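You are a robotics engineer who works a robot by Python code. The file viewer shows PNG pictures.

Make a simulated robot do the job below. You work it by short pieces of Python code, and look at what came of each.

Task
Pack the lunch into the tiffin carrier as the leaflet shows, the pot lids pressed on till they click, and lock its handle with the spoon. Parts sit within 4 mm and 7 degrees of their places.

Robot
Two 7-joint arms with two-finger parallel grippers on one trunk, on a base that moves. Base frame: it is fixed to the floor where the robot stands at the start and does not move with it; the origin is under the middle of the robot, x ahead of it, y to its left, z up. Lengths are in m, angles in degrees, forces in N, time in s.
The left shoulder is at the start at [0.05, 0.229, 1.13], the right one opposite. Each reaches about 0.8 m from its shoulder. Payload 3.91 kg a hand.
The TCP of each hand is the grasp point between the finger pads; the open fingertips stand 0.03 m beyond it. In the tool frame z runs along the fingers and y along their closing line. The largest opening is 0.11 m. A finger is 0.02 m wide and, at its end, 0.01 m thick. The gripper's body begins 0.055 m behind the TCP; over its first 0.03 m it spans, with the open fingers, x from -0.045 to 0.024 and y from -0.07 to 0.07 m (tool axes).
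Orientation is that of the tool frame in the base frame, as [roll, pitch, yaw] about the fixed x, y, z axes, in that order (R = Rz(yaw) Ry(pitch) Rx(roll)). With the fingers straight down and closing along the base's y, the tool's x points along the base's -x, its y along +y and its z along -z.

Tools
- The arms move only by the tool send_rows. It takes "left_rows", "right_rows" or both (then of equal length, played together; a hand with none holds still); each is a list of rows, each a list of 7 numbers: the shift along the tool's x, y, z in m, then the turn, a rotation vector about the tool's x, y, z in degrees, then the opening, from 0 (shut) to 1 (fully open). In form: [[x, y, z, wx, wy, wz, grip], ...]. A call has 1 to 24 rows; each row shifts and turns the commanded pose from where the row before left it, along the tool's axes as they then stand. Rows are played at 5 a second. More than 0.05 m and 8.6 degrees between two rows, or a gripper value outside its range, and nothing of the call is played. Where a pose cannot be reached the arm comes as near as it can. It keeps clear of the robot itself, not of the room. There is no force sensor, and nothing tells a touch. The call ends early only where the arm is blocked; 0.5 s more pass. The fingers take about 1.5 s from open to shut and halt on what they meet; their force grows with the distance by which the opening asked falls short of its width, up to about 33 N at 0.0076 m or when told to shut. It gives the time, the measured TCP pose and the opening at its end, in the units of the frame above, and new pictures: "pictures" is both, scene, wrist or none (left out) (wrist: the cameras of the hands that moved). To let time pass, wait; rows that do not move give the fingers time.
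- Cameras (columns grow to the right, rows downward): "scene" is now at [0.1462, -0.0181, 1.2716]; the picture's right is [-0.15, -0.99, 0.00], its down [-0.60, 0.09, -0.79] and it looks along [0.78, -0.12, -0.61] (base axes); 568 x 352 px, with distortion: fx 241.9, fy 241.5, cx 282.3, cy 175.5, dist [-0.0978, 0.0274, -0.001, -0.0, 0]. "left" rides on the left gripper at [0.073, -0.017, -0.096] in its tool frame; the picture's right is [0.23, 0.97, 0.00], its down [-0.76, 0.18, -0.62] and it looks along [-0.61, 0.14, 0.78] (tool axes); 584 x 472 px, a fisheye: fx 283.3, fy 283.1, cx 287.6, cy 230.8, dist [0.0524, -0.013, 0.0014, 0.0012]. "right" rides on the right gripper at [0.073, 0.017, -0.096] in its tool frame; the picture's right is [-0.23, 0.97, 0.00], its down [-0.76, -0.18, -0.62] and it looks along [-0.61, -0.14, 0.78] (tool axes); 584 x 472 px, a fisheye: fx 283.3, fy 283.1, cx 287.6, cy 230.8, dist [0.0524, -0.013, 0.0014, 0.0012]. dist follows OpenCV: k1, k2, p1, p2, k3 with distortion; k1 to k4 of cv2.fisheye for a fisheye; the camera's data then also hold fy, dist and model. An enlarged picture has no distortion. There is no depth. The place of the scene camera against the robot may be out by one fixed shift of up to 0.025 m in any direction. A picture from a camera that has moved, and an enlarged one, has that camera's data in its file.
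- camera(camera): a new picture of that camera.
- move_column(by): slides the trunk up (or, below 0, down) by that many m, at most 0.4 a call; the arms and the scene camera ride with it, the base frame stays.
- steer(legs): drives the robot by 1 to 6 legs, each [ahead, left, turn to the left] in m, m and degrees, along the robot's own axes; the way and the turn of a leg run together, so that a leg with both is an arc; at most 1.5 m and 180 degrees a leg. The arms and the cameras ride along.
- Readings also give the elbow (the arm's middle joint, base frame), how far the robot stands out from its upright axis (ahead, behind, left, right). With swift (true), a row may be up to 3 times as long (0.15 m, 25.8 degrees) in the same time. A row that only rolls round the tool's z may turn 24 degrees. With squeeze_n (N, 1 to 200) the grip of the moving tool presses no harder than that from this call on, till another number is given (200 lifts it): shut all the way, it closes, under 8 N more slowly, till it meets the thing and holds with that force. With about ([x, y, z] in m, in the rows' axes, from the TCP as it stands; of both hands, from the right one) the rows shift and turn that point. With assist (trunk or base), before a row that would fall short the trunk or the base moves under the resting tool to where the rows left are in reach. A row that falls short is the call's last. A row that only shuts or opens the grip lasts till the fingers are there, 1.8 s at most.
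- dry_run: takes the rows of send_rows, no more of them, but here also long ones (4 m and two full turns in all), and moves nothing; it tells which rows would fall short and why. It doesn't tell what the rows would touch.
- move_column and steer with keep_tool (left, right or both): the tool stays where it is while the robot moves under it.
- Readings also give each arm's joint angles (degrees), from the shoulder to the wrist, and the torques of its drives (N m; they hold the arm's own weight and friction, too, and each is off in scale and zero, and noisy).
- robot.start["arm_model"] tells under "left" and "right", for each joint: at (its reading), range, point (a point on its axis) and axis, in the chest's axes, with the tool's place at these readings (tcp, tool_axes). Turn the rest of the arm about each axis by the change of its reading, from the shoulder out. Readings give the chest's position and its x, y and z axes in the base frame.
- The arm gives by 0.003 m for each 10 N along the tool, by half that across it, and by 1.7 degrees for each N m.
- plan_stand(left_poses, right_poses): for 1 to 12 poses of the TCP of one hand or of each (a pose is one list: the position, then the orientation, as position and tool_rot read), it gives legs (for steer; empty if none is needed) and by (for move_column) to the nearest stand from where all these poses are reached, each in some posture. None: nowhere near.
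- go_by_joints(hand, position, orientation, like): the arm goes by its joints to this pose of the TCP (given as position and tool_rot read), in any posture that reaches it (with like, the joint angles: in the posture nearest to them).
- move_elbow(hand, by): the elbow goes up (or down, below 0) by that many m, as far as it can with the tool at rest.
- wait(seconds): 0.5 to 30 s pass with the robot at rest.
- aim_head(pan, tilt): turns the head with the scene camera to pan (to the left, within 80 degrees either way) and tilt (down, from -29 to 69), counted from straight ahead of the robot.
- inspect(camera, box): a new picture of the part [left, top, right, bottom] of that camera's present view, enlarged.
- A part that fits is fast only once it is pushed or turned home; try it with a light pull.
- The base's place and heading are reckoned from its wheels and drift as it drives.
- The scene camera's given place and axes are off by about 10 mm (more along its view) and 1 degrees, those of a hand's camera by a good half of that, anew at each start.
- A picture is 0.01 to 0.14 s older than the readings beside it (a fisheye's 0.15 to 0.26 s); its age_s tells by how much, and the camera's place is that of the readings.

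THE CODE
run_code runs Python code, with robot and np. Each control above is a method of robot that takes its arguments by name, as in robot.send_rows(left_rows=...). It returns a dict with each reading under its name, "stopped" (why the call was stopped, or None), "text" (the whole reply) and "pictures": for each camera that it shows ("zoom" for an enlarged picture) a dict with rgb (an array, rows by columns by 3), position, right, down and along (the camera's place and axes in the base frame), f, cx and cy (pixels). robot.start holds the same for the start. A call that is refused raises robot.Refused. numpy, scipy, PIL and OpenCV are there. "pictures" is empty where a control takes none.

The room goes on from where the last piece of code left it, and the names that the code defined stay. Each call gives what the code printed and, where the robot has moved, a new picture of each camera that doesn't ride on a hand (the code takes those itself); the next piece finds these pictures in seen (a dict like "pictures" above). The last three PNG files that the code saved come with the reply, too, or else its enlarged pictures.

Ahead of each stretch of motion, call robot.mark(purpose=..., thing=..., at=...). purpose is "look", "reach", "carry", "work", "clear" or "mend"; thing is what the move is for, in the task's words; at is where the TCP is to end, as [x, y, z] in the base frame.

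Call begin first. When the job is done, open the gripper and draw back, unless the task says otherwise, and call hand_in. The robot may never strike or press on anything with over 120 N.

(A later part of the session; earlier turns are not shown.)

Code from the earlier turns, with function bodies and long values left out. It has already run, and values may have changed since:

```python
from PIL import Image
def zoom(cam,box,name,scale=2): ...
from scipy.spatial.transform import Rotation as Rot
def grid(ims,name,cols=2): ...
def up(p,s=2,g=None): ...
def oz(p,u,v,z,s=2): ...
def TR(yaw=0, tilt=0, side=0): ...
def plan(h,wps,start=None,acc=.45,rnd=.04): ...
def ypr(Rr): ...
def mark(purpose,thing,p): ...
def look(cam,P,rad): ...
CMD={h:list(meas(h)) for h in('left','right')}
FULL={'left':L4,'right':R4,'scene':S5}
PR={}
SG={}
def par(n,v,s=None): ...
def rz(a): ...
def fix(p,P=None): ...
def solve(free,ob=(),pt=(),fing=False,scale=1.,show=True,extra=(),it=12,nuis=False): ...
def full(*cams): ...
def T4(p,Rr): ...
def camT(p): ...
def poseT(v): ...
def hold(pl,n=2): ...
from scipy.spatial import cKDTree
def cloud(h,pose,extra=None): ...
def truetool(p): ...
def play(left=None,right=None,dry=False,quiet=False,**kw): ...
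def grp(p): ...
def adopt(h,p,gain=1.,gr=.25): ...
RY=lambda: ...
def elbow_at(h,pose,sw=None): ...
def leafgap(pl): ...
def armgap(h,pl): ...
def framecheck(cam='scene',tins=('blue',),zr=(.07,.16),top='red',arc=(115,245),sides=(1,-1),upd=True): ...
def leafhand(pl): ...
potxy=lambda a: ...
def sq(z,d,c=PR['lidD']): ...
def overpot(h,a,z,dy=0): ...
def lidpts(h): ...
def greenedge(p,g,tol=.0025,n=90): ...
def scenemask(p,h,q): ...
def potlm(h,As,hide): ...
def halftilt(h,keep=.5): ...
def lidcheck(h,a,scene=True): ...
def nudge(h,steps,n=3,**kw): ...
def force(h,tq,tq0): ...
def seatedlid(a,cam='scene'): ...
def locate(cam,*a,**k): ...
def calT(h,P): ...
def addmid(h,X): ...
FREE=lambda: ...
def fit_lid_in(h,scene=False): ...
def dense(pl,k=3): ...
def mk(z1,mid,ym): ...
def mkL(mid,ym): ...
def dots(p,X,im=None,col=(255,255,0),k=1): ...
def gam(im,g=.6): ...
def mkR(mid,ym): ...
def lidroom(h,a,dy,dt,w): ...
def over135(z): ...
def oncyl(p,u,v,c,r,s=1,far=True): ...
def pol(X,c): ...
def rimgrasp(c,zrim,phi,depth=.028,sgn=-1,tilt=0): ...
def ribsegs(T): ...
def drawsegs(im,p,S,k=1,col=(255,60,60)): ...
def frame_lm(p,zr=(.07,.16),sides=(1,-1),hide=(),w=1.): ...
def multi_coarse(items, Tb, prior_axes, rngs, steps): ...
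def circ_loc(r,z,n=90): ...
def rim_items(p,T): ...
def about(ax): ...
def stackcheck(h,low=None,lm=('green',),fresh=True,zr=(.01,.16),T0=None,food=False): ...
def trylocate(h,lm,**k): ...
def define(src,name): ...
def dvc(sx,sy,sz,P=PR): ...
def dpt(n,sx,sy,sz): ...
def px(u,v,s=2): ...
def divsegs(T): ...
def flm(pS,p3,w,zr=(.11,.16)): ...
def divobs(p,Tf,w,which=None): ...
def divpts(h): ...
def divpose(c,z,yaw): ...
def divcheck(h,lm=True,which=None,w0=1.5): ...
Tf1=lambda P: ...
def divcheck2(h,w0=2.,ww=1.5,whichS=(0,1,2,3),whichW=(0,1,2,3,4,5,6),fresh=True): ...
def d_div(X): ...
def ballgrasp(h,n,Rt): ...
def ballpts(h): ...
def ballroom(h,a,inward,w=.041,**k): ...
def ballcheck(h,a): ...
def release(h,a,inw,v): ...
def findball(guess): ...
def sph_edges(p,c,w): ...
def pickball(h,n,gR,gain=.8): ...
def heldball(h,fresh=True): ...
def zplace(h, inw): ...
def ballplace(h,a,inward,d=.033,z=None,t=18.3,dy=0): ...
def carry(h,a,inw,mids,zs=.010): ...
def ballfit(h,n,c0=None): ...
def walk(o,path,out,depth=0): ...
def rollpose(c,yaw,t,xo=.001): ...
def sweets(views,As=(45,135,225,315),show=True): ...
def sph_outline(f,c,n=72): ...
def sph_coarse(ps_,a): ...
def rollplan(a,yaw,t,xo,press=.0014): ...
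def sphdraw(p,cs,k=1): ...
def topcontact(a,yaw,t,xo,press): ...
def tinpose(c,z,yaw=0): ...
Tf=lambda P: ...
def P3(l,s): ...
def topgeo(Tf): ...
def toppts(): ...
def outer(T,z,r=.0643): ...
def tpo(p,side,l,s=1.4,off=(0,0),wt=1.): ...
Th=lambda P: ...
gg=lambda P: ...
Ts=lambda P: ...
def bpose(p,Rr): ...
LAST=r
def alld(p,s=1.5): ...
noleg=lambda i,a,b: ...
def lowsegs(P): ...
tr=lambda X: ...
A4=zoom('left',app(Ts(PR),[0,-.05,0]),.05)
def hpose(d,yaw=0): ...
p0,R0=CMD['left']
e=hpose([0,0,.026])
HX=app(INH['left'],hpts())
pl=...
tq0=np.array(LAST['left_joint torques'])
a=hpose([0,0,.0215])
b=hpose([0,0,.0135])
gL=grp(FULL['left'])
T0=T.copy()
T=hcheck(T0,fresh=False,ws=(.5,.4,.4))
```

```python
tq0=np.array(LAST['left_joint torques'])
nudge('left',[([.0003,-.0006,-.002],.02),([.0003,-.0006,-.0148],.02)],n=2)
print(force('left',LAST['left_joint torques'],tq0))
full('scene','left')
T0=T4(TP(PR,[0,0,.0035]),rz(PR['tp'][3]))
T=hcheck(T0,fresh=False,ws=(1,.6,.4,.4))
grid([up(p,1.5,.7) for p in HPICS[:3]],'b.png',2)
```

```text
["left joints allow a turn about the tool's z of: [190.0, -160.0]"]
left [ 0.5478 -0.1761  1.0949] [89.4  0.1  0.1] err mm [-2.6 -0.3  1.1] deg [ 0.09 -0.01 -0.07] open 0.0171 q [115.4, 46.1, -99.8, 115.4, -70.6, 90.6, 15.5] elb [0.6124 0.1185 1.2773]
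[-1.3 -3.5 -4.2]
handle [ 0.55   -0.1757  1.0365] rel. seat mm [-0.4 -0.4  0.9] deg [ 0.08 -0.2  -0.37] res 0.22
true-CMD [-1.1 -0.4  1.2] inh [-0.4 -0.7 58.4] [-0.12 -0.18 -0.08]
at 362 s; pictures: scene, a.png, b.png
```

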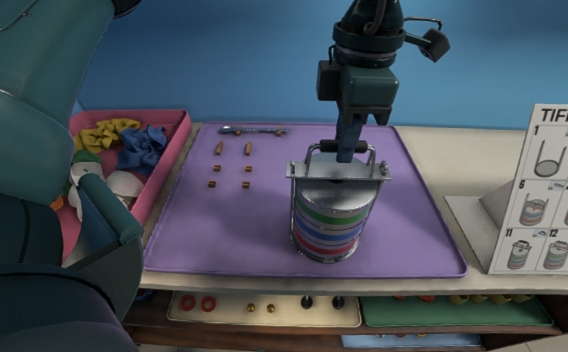

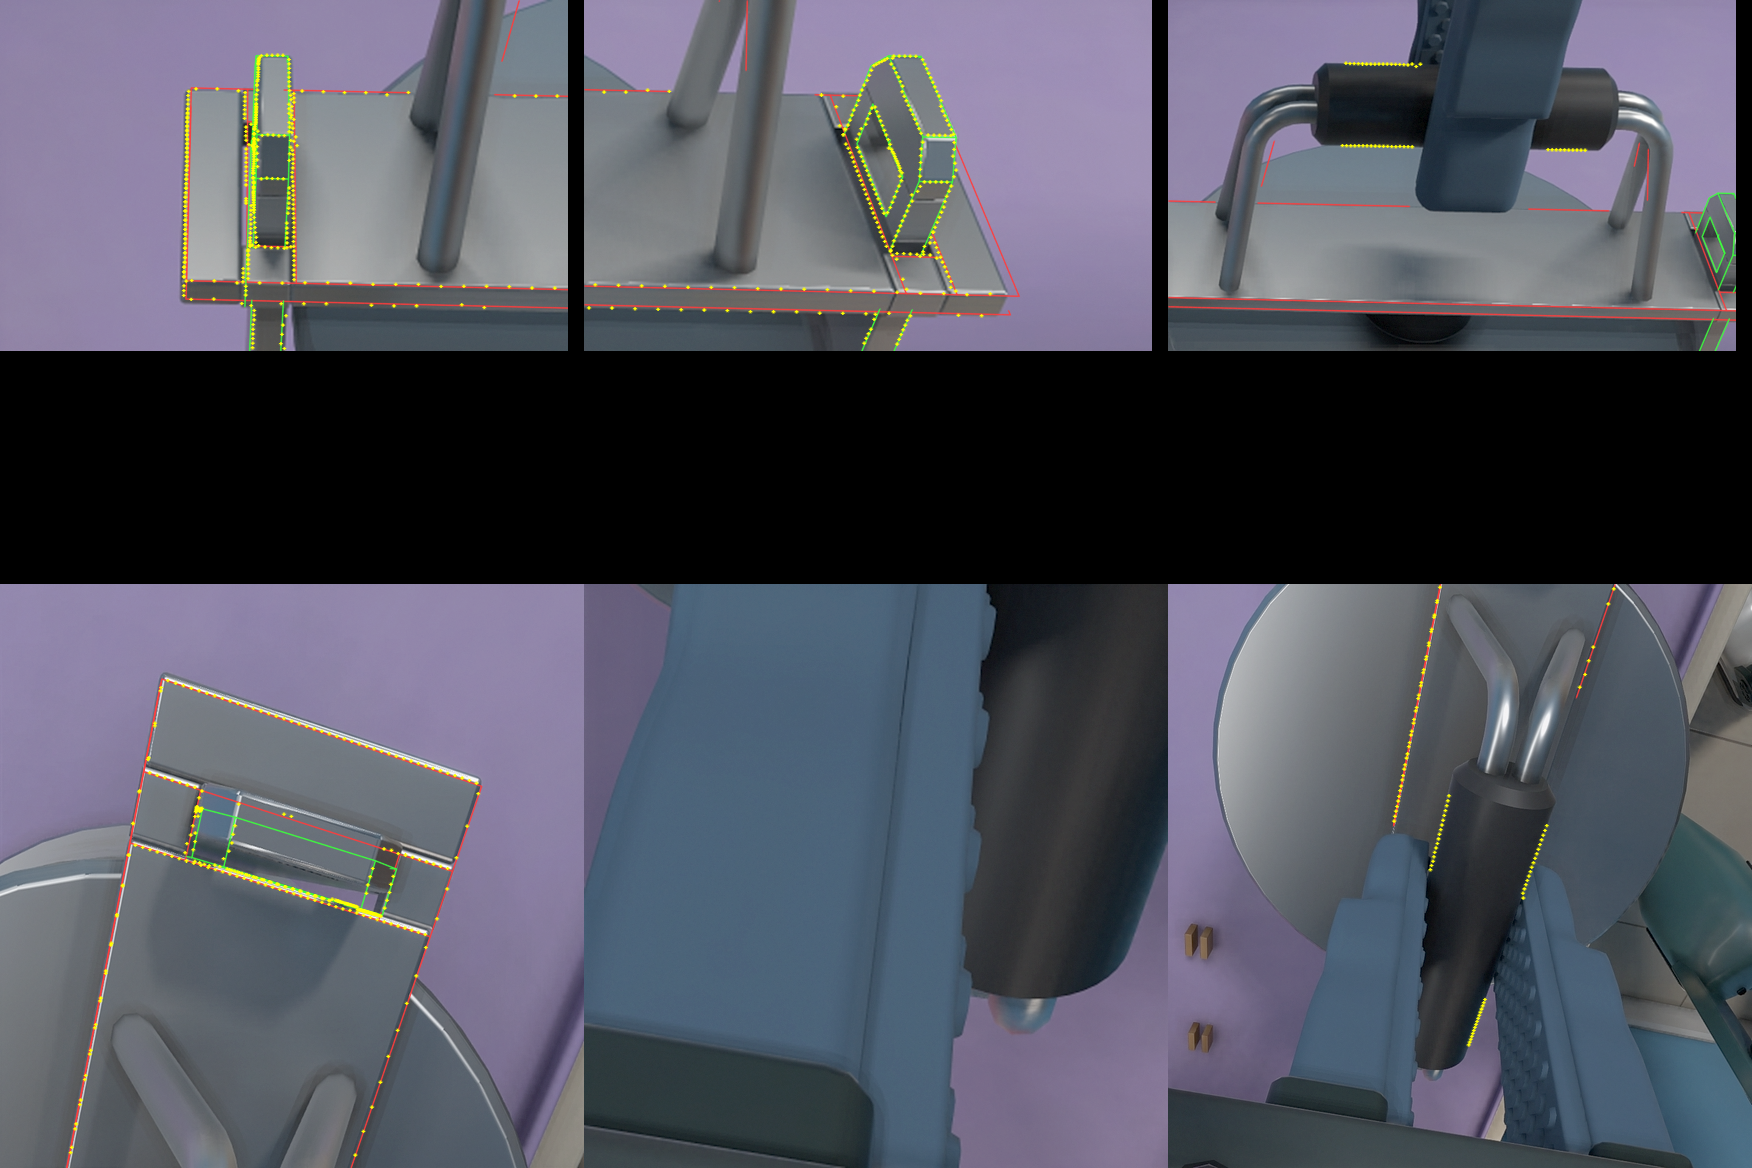

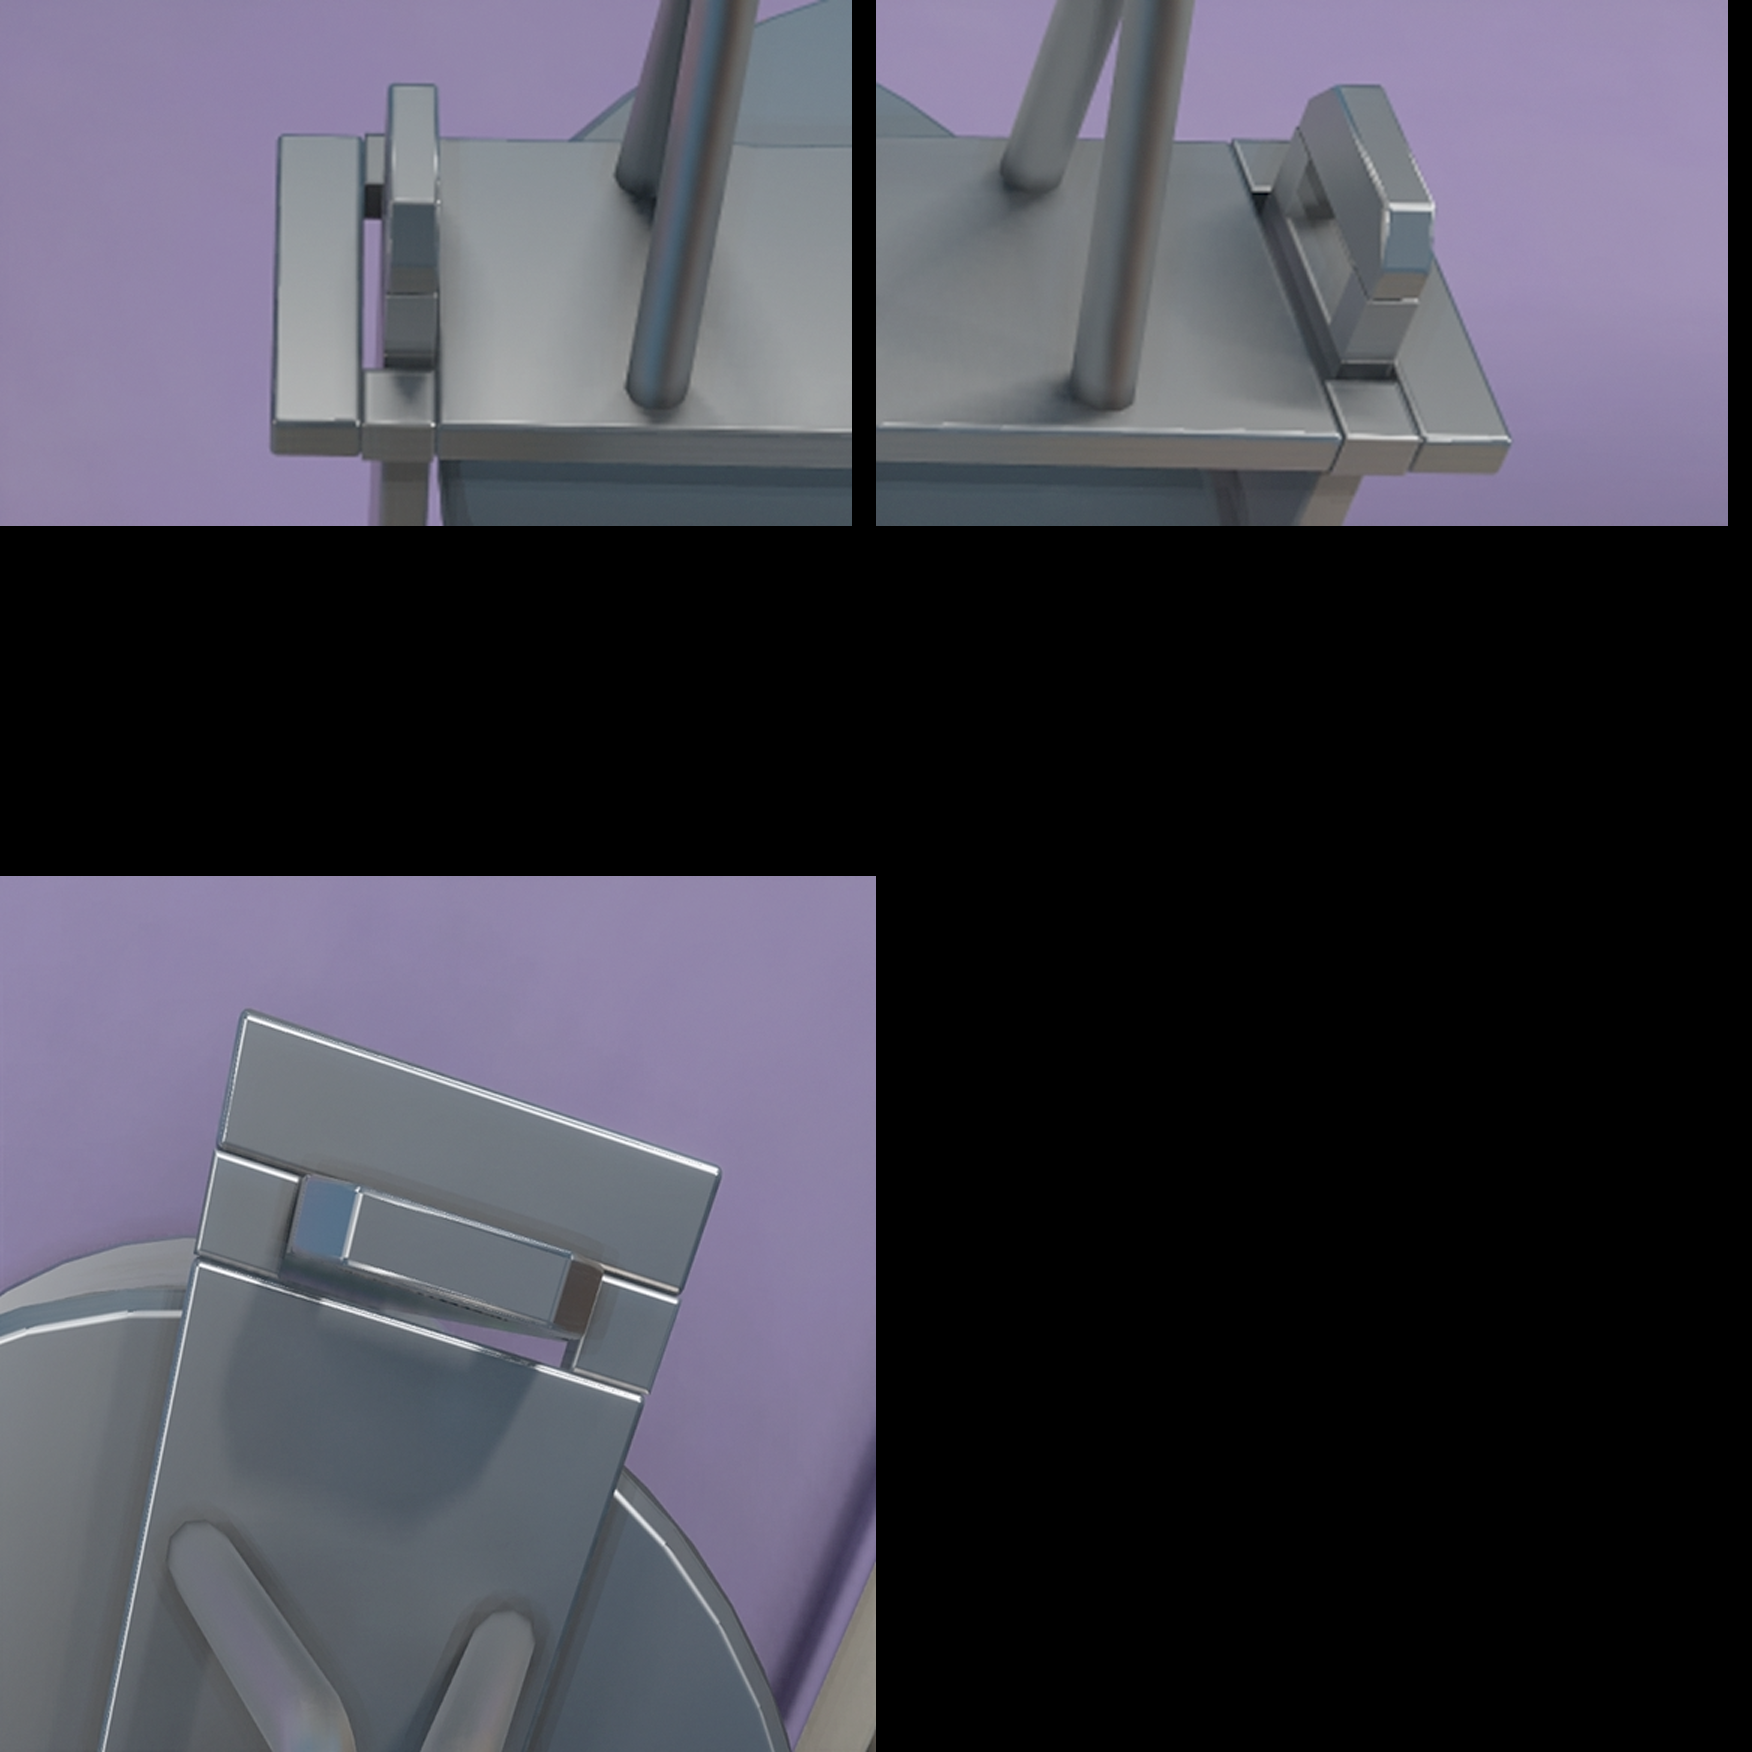

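```python
PR['hd'][2]=.0039
par('hq',np.r_[TP(PR,[-.0003,.0008,.0039]),0,0,PR['tp'][3]-.005],[.001,.001,.0005,.003,.003,.005]);Tq=lambda P:poseT(P['hq'])
for nm,p,l,z in(('wall foot',A4,[(25,0),(118,290),(215,583)],.8625),('rim top',A4,[(80,0),(165,290),(255,583)],.876),('rim foot',A4,[(120,0),(200,290),(292,583)],.8658)):
    print(nm,[np.round(oz(p,u,v,z,1),4).tolist() for u,v in l])
im=up(A4,2,.6);f=fix(A4)
for n,z,col in((.92,.8658,(255,0,0)),(.93,.8658,(0,255,0)),(.935,.876,(255,255,0)),(.955,.8625,(0,255,255))):
    drawsegs(im,A4,[(np.array([n,-.05,z]),np.array([n,.1,z]))],2,col)
Image.fromarray(im).save('a.png')
```

```text
wall foot [[0.9523, -0.0372, 0.8625], [0.9534, 0.0058, 0.8625], [0.9543, 0.0801, 0.8625]]
rim top [[0.9321, -0.038, 0.876], [0.9324, 0.0014, 0.876], [0.9316, 0.0693, 0.876]]
rim foot [[0.9323, -0.0408, 0.8658], [0.9319, 0.001, 0.8658], [0.9276, 0.0725, 0.8658]]
at 362 s; pictures: a.png
```

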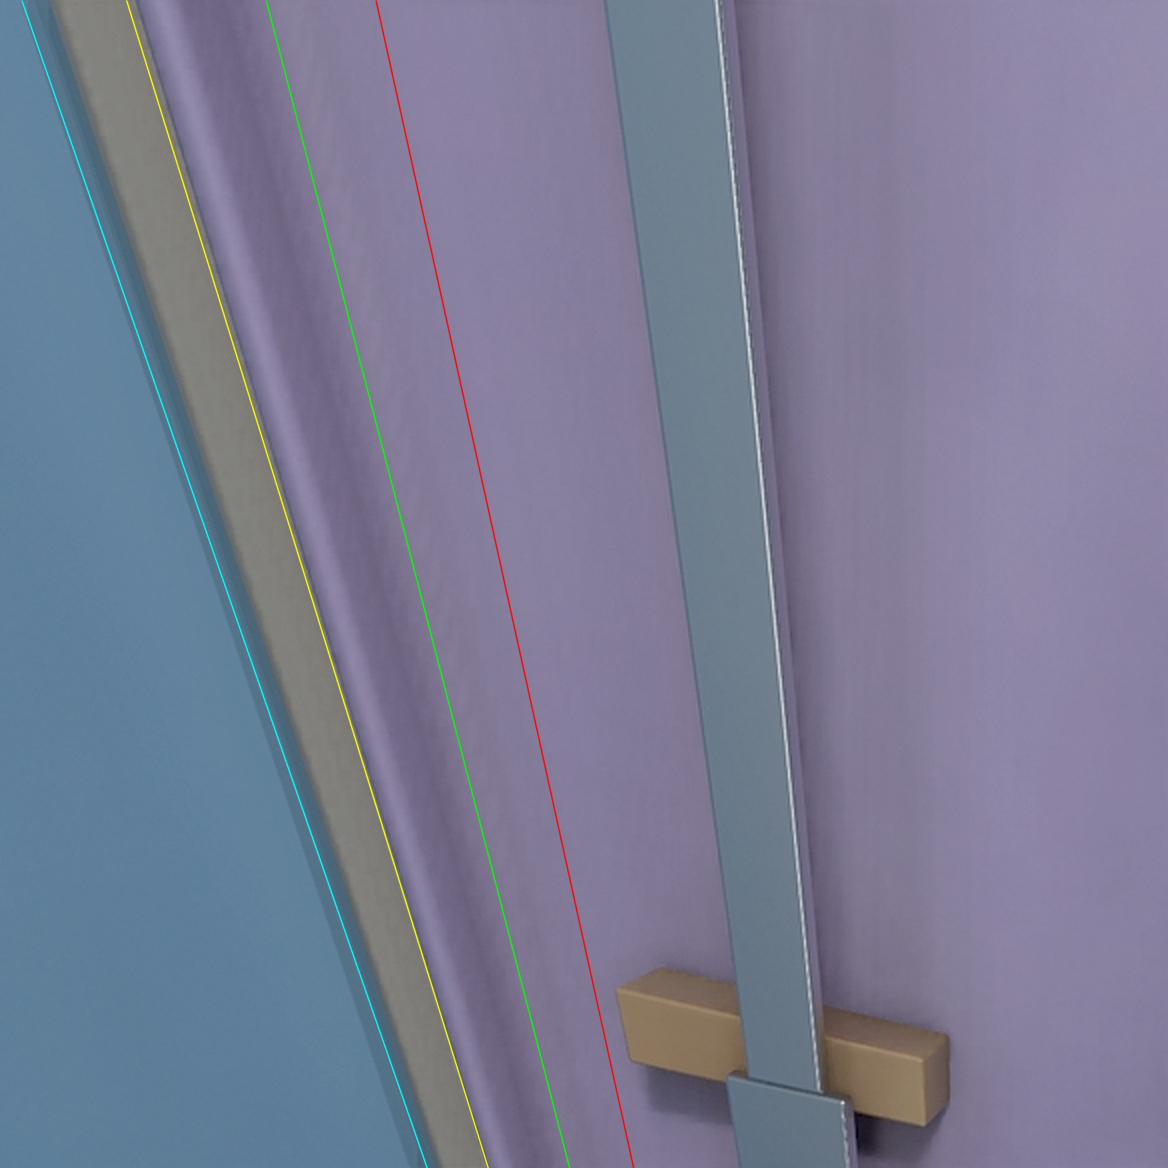

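```python
TS0=Ts(PR);TS0[:3,:3]=rz(PR['sq'][5])
RgS=TS0[:3,:3]@TR(90,-15);DS=.009
def sgrasp(T0): return app(T0,[0,PR['sp'][7],0])-(.03-DS)*RgS[:,2]
pgS=sgrasp(TS0);p0,R0=CMD['left']
Rm=Rot.from_matrix(R0).__mul__(Rot.from_rotvec(.6*Rot.from_matrix(R0.T@RgS).as_rotvec())).as_matrix()
st=[(p0+[0,0,.001],R0,.042/.11)]
pl=plan('left',[(p0+[0,0,.052],R0,.042,.12,.015),(np.array([.70,-.04,1.13]),Rm,.042,.24,.07),(pgS+[-.02,-.005,.07],RgS,.042,.22,.03),(pgS+[0,0,.035],RgS,.042,.12,.015),(pgS+[0,0,.006],RgS,.042,.06)],start=(st[0][0],R0))
pl=[(q[0],q[1],.042/.11) for q in pl]
HPk=cKDTree(app(Tq(PR),hpts()));print([int(1e3*HPk.query(cloud('left',q))[0].min()) for q in dense(pl,2)[:16]])
print('max n',max(cloud('left',q)[:,0].max() for q in pl),'min z',cloud('left',(pgS,RgS,.042/.11))[:,2].min());play(left=pl+[(pgS,RgS,.4)],dry=True)
mark('clear','handle',p0+[0,0,.05])
play(left=st,quiet=True);print(LAST['left_opening'])
```

```text
[11, 14, 21, 23, 27, 23, 23, 32, 48, 67, 87, 102, 116, 128, 142, 155]
max n 0.9428037507307488 min z 0.868602820905401
every row is in reach
["left joints allow a turn about the tool's z of: [190.0, -160.0]"]
0.0418
at 363 s; pictures: scene
```

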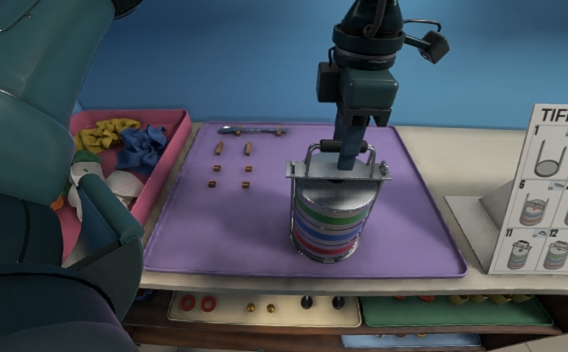

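```python
full('scene','left');gL=grp(FULL['left']);PR[gL][:3]+=camT(FULL['left'])[:3,:3].T@np.array([0,.0012,0])
T=hcheck(Tq(PR),held=False,fresh=False,ws=(.7,.5,.4,.4))
HSEAT=list(HPICS)
```

```text
handle [ 0.5499 -0.1744  1.0368] rel. seat mm [-0.5  0.9  0.3] deg [ 0.   -0.1  -0.25] res 0.15
at 363 s; pictures: a.png
```

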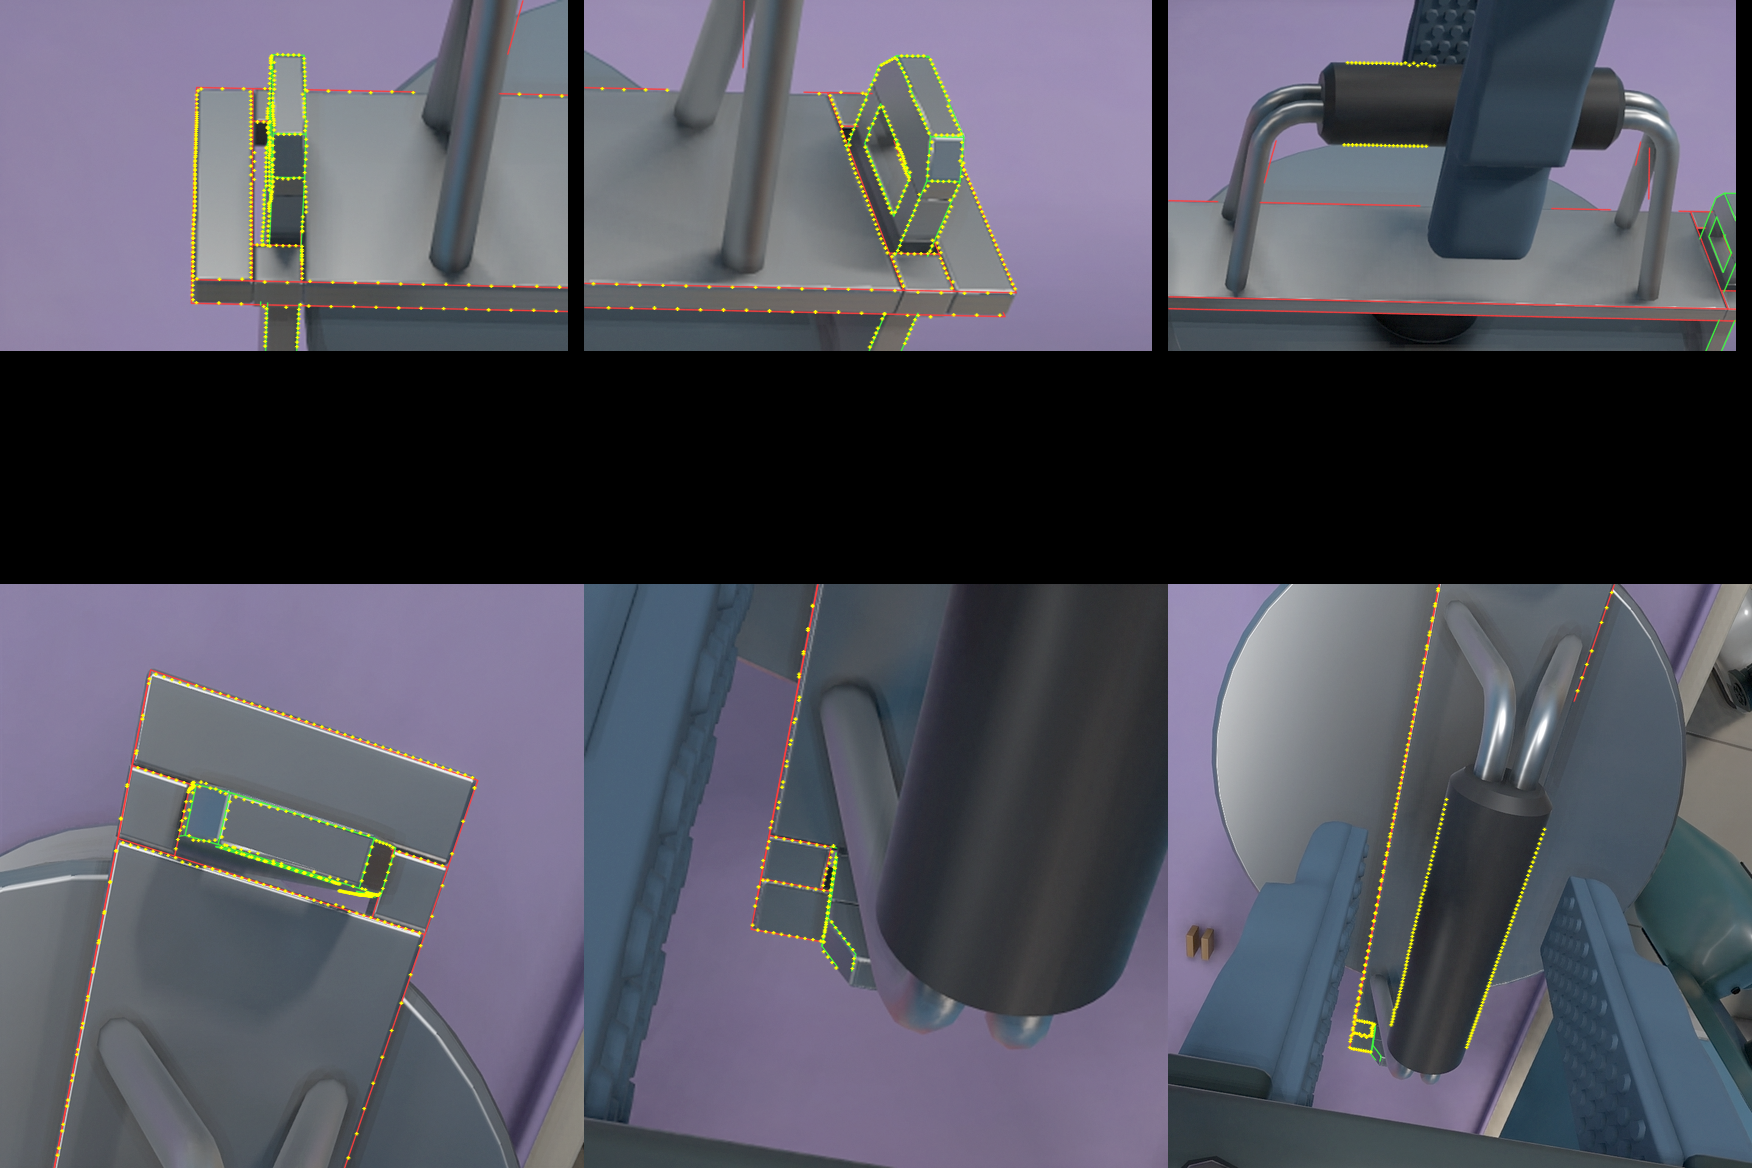

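```python
PR['hq'][:]=np.r_[T[:3,3],Rot.from_matrix(T[:3,:3]).as_rotvec()];SG['hq']=(PR['hq'].copy(),np.array([.0005,.0005,.0003,.003,.003,.004]))
mark('reach','spoon',pgS)
play(left=hold(pl,3))
full('scene','left')
B1=zoom('left',app(TS0,[0,.025,0]),.035);B2=zoom('left',app(TS0,[0,-.035,0]),.035);B3=look('scene',app(TS0,[0,.02,0.005]),.045);B4=look('scene',app(TS0,[0,-.14,0]),.03)
Hs=shulls(PR,Ts(PR))+handsnow()
grid([drawsegs(up(p,1,.7),p,vsegs(ssegs(PR,Ts(PR)),p,Hs),1) for p in(B1,B2)]+[FULL['left']['rgb']]+[drawsegs(up(p,1,.7),p,vsegs(ssegs(PR,Ts(PR)),p,Hs),1) for p in(B3,B4)],'a.png',3)
```

```text
["left joints allow a turn about the tool's z of: [90.0, -250.0]"]
left [0.8862 0.0831 0.9037] [ 89.8 -14.9  -0. ] err mm [-2.2 -1.4 -2.6] deg [ 0.1 -0.   0.2] open 0.0418 q [84.3, 65.0, -103.8, 46.2, -63.2, 70.7, -76.7] elb [0.604  0.2031 1.1658]
at 367 s; pictures: scene, a.png
```

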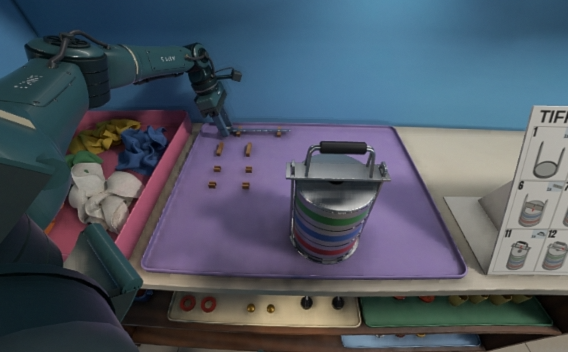

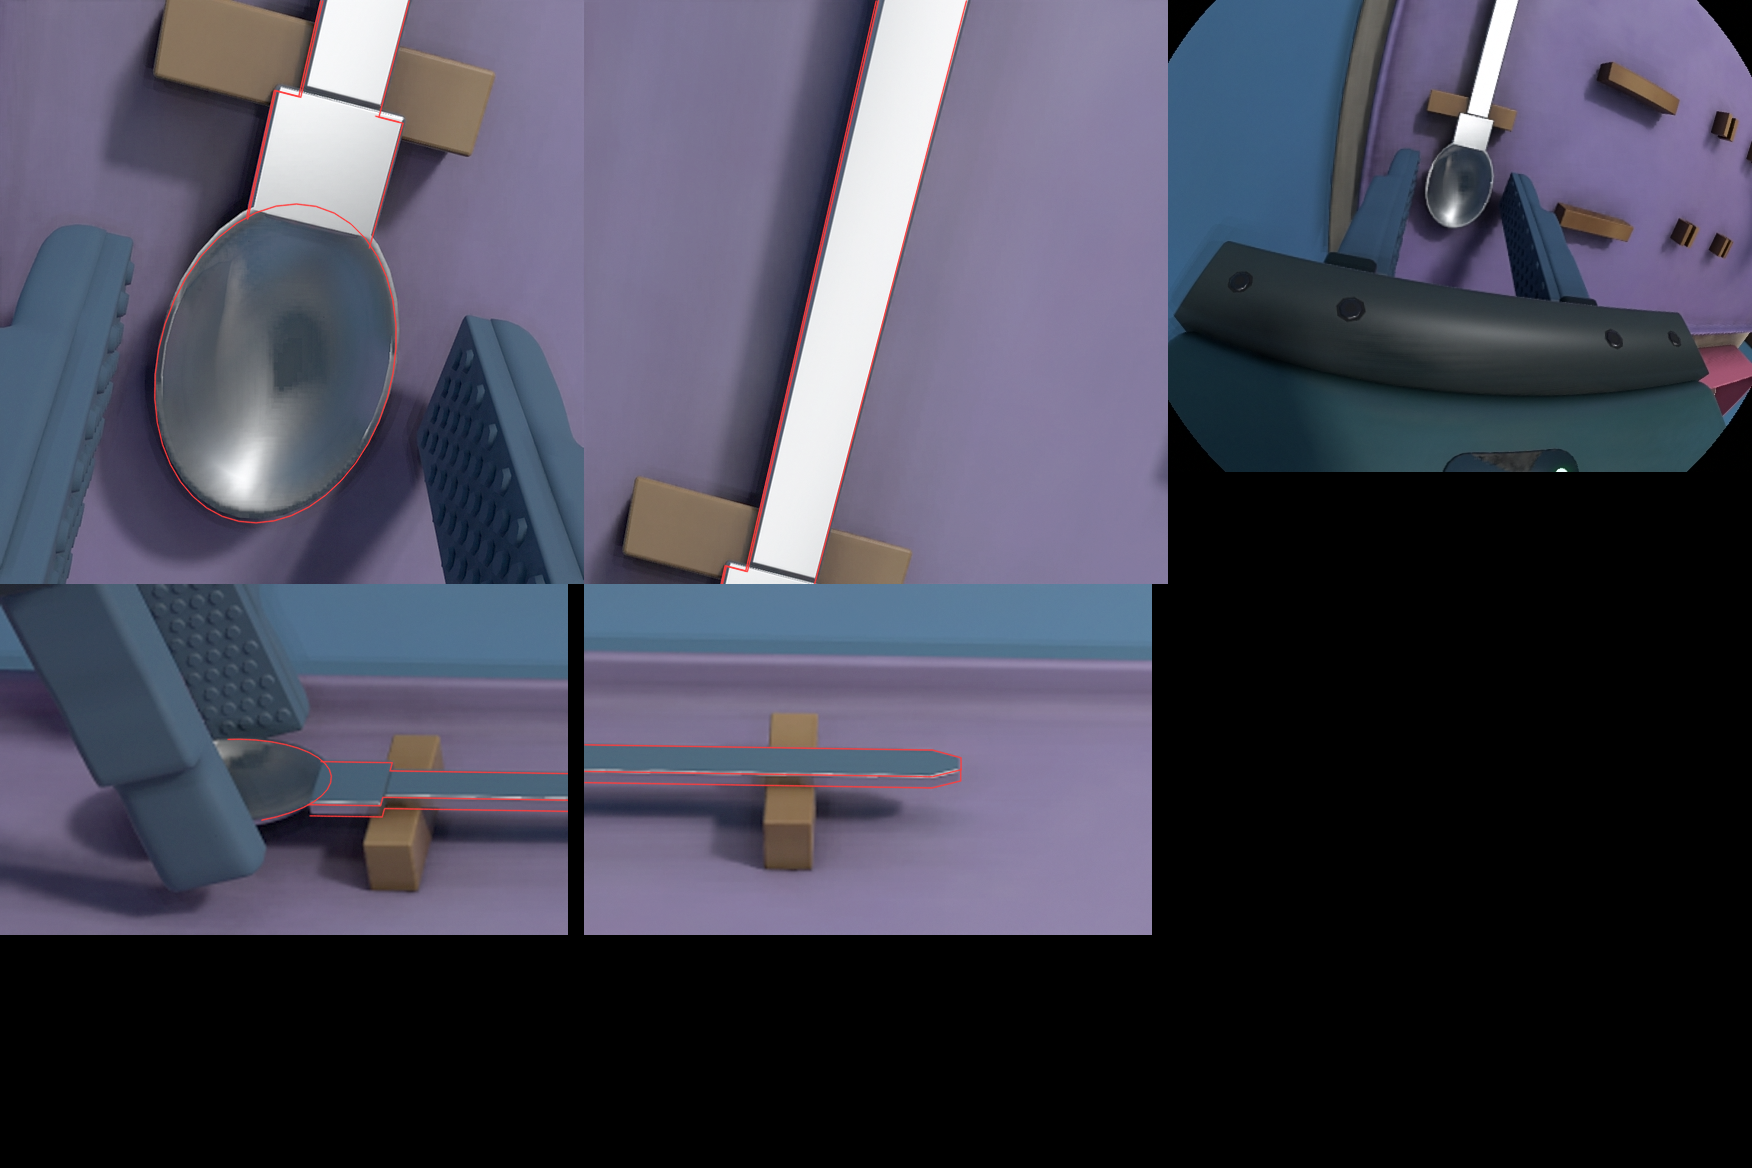

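```python
define('''
def bowlobs(p,T,Hs,w):
    f=fix(p);B=bowl(PR,72)[:-1];B=B[B[:,1]>.018];X=app(T,B);c=app(T,[0,PR['sp'][7],0]);k=~hidden(f['position'],X+[0,0,.0005],Hs);X=X[k]
    if len(X)<5: return np.zeros((0,2))
    n=np.stack([B[:,0]/PR['sp'][9]**2,(B[:,1]-PR['sp'][7])/PR['sp'][8]**2,0*B[:,0]],1)[k];tg=np.cross(n,[0,0,1])@T[:3,:3].T;tg/=np.linalg.norm(tg,axis=1)[:,None]
    uv=proj(f,X);t=proj(f,X+1e-4*tg)-uv;t/=np.linalg.norm(t,axis=1)[:,None]
    return snap(p,uv,np.stack([-t[:,1],t[:,0]],1),max(1.5,w*1e-3*f['f']/((c-f['position'])@f['along'])),.09)
def ssegs2(P,T):
    return ssegs(P,T)[:18]+[(app(T,sloc(P,1,n)),app(T,sloc(P,-1,n))) for n in('n0','n1')]
''','bowlobs')
s2f=memo(lambda P:ssegs2(P,Ts(P)),['sq','sp']);Hh=handsnow()
for w in(1.2,.8,.5,.4):
    ob=sum([wire(p,s2f,Hs,w,minlen=.004) for p in(B1,B2,B3,B4)],[]);q=bowlobs(B1,Ts(PR),Hh,w)
    rs=solve([],ob,nuis=True,show=False,extra=[b_bowl(B1,Ts,q,.5)])
Tt=truetool(FULL['left']);D=np.linalg.inv(Ts(PR))@Tt
print('pad point in spoon frame',np.round(1e3*(D[:3,3]+(.03-DS)*D[:3,2]),1),ypr(D[:3,:3]),'true-CMD',np.round(1e3*(Tt[:3,3]-CMD['left'][0]),1))
grid([dots(drawsegs(up(p,1.4,.7),p,vsegs(ssegs(PR,Ts(PR)),p,Hs),1.4),p,ob+[(B1,0,q)],1.4) for p in(B1,B2)],'a.png',2)
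```

```text
pad point in spoon frame [-1.4 33.5  4.4] [ 90.06 -14.88  -0.1 ] true-CMD [-1.4  0.2 -1.5]
at 367 s; pictures: a.png
```

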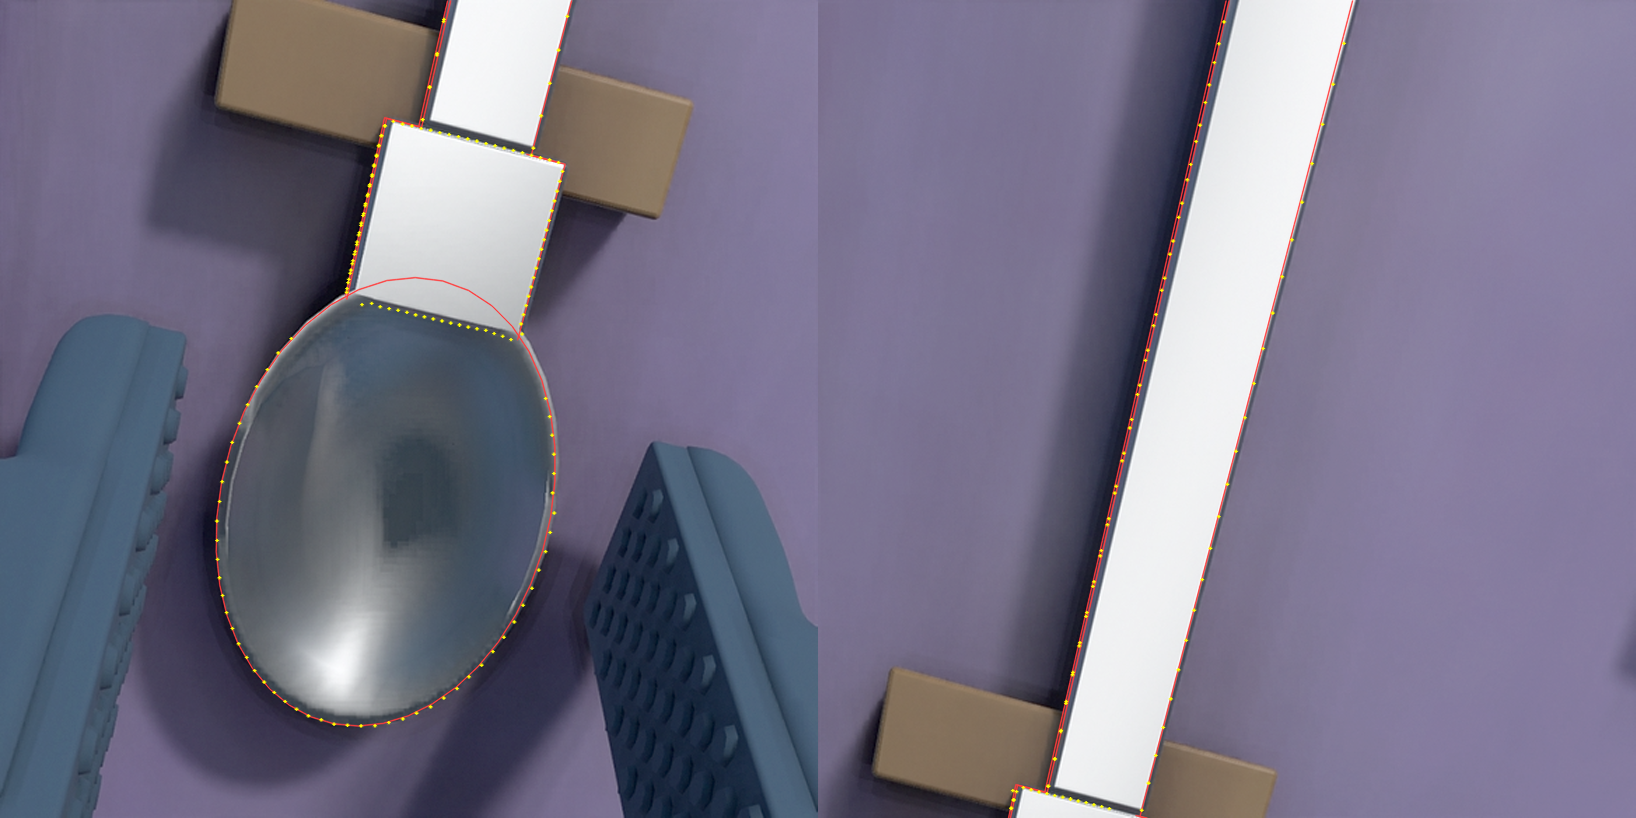

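```python
p0,R0=CMD['left'];pg=p0+np.array([.0013,-.0003,-.0048])
pl=plan('left',[(pg,R0,.037,.02)])
play(left=hold(pl,1)+[(pg,R0,0.)]*3)
define('''
def scheck(T0=None,held=True,ws=(1.5,1,.6,.4),sig=(.0015,.012),fresh=True,cams=('left',),name='a.png',extra_sp=(),pre=None):
    if fresh: full('scene',*cams)
    Tb=heldpose('left') if T0 is None else T0
    par('obj',np.zeros(6),[sig[0]]*3+[sig[1]]*3);c=app(Tb,[0,.033,0])
    def Tf(P):
        Rr=Tb[:3,:3]@cv2.Rodrigues(P['obj'][3:])[0];return T4(c+P['obj'][:3]-Rr@[0,.033,0],Rr)
    if pre is not None: PR['obj'][:]=pre
    ss=memo(lambda P:ssegs2(P,Tf(P)),['obj','sp']);hq=memo(lambda P:hsegs(P,Tq(P)),['hq','hd'])
    T=Tf(PR)
    ps=[look('scene',app(T,[0,-.145,0]),.028),look('scene',app(T,[0,-.07,0]),.05),look('scene',app(T,[0,.005,0]),.035)]
    pw=[zoom('left',app(T,[0,.022,0]),.035),zoom('left',app(T,[0,-.035,0]),.035)] if 'left' in cams else []
    pt=[look('scene',TP(PR,[0,s*.068,.006]),.028) for s in(1,-1)]
    if 'right' in cams: pw+=[zoom('right',TP(PR,[0,.078,.008]),.035),zoom('right',app(T,[0,-.135,0]),.035)]
    allp=ps+pw+pt
    for w in ws:
        Hh=handsnow();Hc=tabhulls(PR)+hhulls(PR,Tq(PR));Hs=Hc+Hh+shulls(PR,Tf(PR))
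        lp=pt+pw
        ot=sum([wire(p,tsf,Hs,w) for p in lp]+[wire(p,hq,Hs,w,keep=noleg) for p in lp],[])
        os_=sum([wire(p,ss,Hs,w,minlen=.004) for p in allp],[]);ex=[];qb=[]
        if 'left' in cams:
            q=bowlobs(pw[0],Tf(PR),Hh,w)
            if len(q)>5: ex=[b_bowl(pw[0],Tf,q,.5)];qb=[(pw[0],0,q)]
        rs=solve(['obj'],ot+os_,nuis=True,show=False,scale=.7,extra=ex)
    T=Tf(PR);D=np.linalg.inv(slotT())@T;th=PR['sp'][1]
    print('junction rel. home mm',np.round(1e3*D[:3,3],1),'tip',np.round(1e3*(app(D,[0,-PR['sp'][2],0])+[0,PR['sp'][2],0]),1),'deg',np.round(Rot.from_matrix(D[:3,:3]).as_euler('xyz',degrees=True),2),'res',round(float(np.median(np.abs(np.concatenate(rs)))),2))
    if held:
        INH['left']=np.linalg.inv(truetool(FULL['left']))@T;print('true-CMD',np.round(1e3*(truetool(FULL['left'])[:3,3]-CMD['left'][0]),1),'inh bowl',np.round(1e3*app(INH['left'],[0,.033,0]),1),np.round(Rot.from_matrix(TR(90,-15)@INH['left'][:3,:3]).as_euler('xyz',degrees=True),2))
    sh=ps+pw[:2]+pt[1:]+pw[2:]+pt[:1]
    grid([dots(drawsegs(drawsegs(up(p,1,.7),p,vsegs(ssegs(PR,T),p,Hs),1),p,vsegs(tabsegs(PR)+hsegs(PR,Tq(PR)),p,Hs),1,(60,255,60)),p,ot+os_+qb,1) for p in sh],name,3)
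    global SPICS;SPICS=allp
    return T
def slotT():
    Ro,z0,z1=PR['tb'][[0,8,9]];return T4(TP(PR,[0,Ro,(z0+z1)/2+PR['sp'][1]/2]),rz(PR['tp'][3]))
''','scheck')
T=scheck(Ts(PR),sig=(.001,.006))
```

```text
["left joints allow a turn about the tool's z of: [90.0, -250.0]"]
left [0.8884 0.0853 0.8997] [ 89.7 -15.   -0. ] err mm [-1.4  1.1 -1.8] deg [0.  0.  0.1] open 0.0294 q [83.3, 64.1, -103.6, 44.5, -62.6, 70.5, -77.7] elb [0.6071 0.2015 1.1616]
junction rel. home mm [ 336.7  153.3 -163.1] tip [ 335.5  153.3 -163.7] deg [ 0.24 -0.02 -0.45] res 0.13
true-CMD [-0.3  0.5  1. ] inh bowl [-0.1  0.4 24.2] [ 0.2  -0.08 -0.54]
at 369 s; pictures: scene, a.png
```

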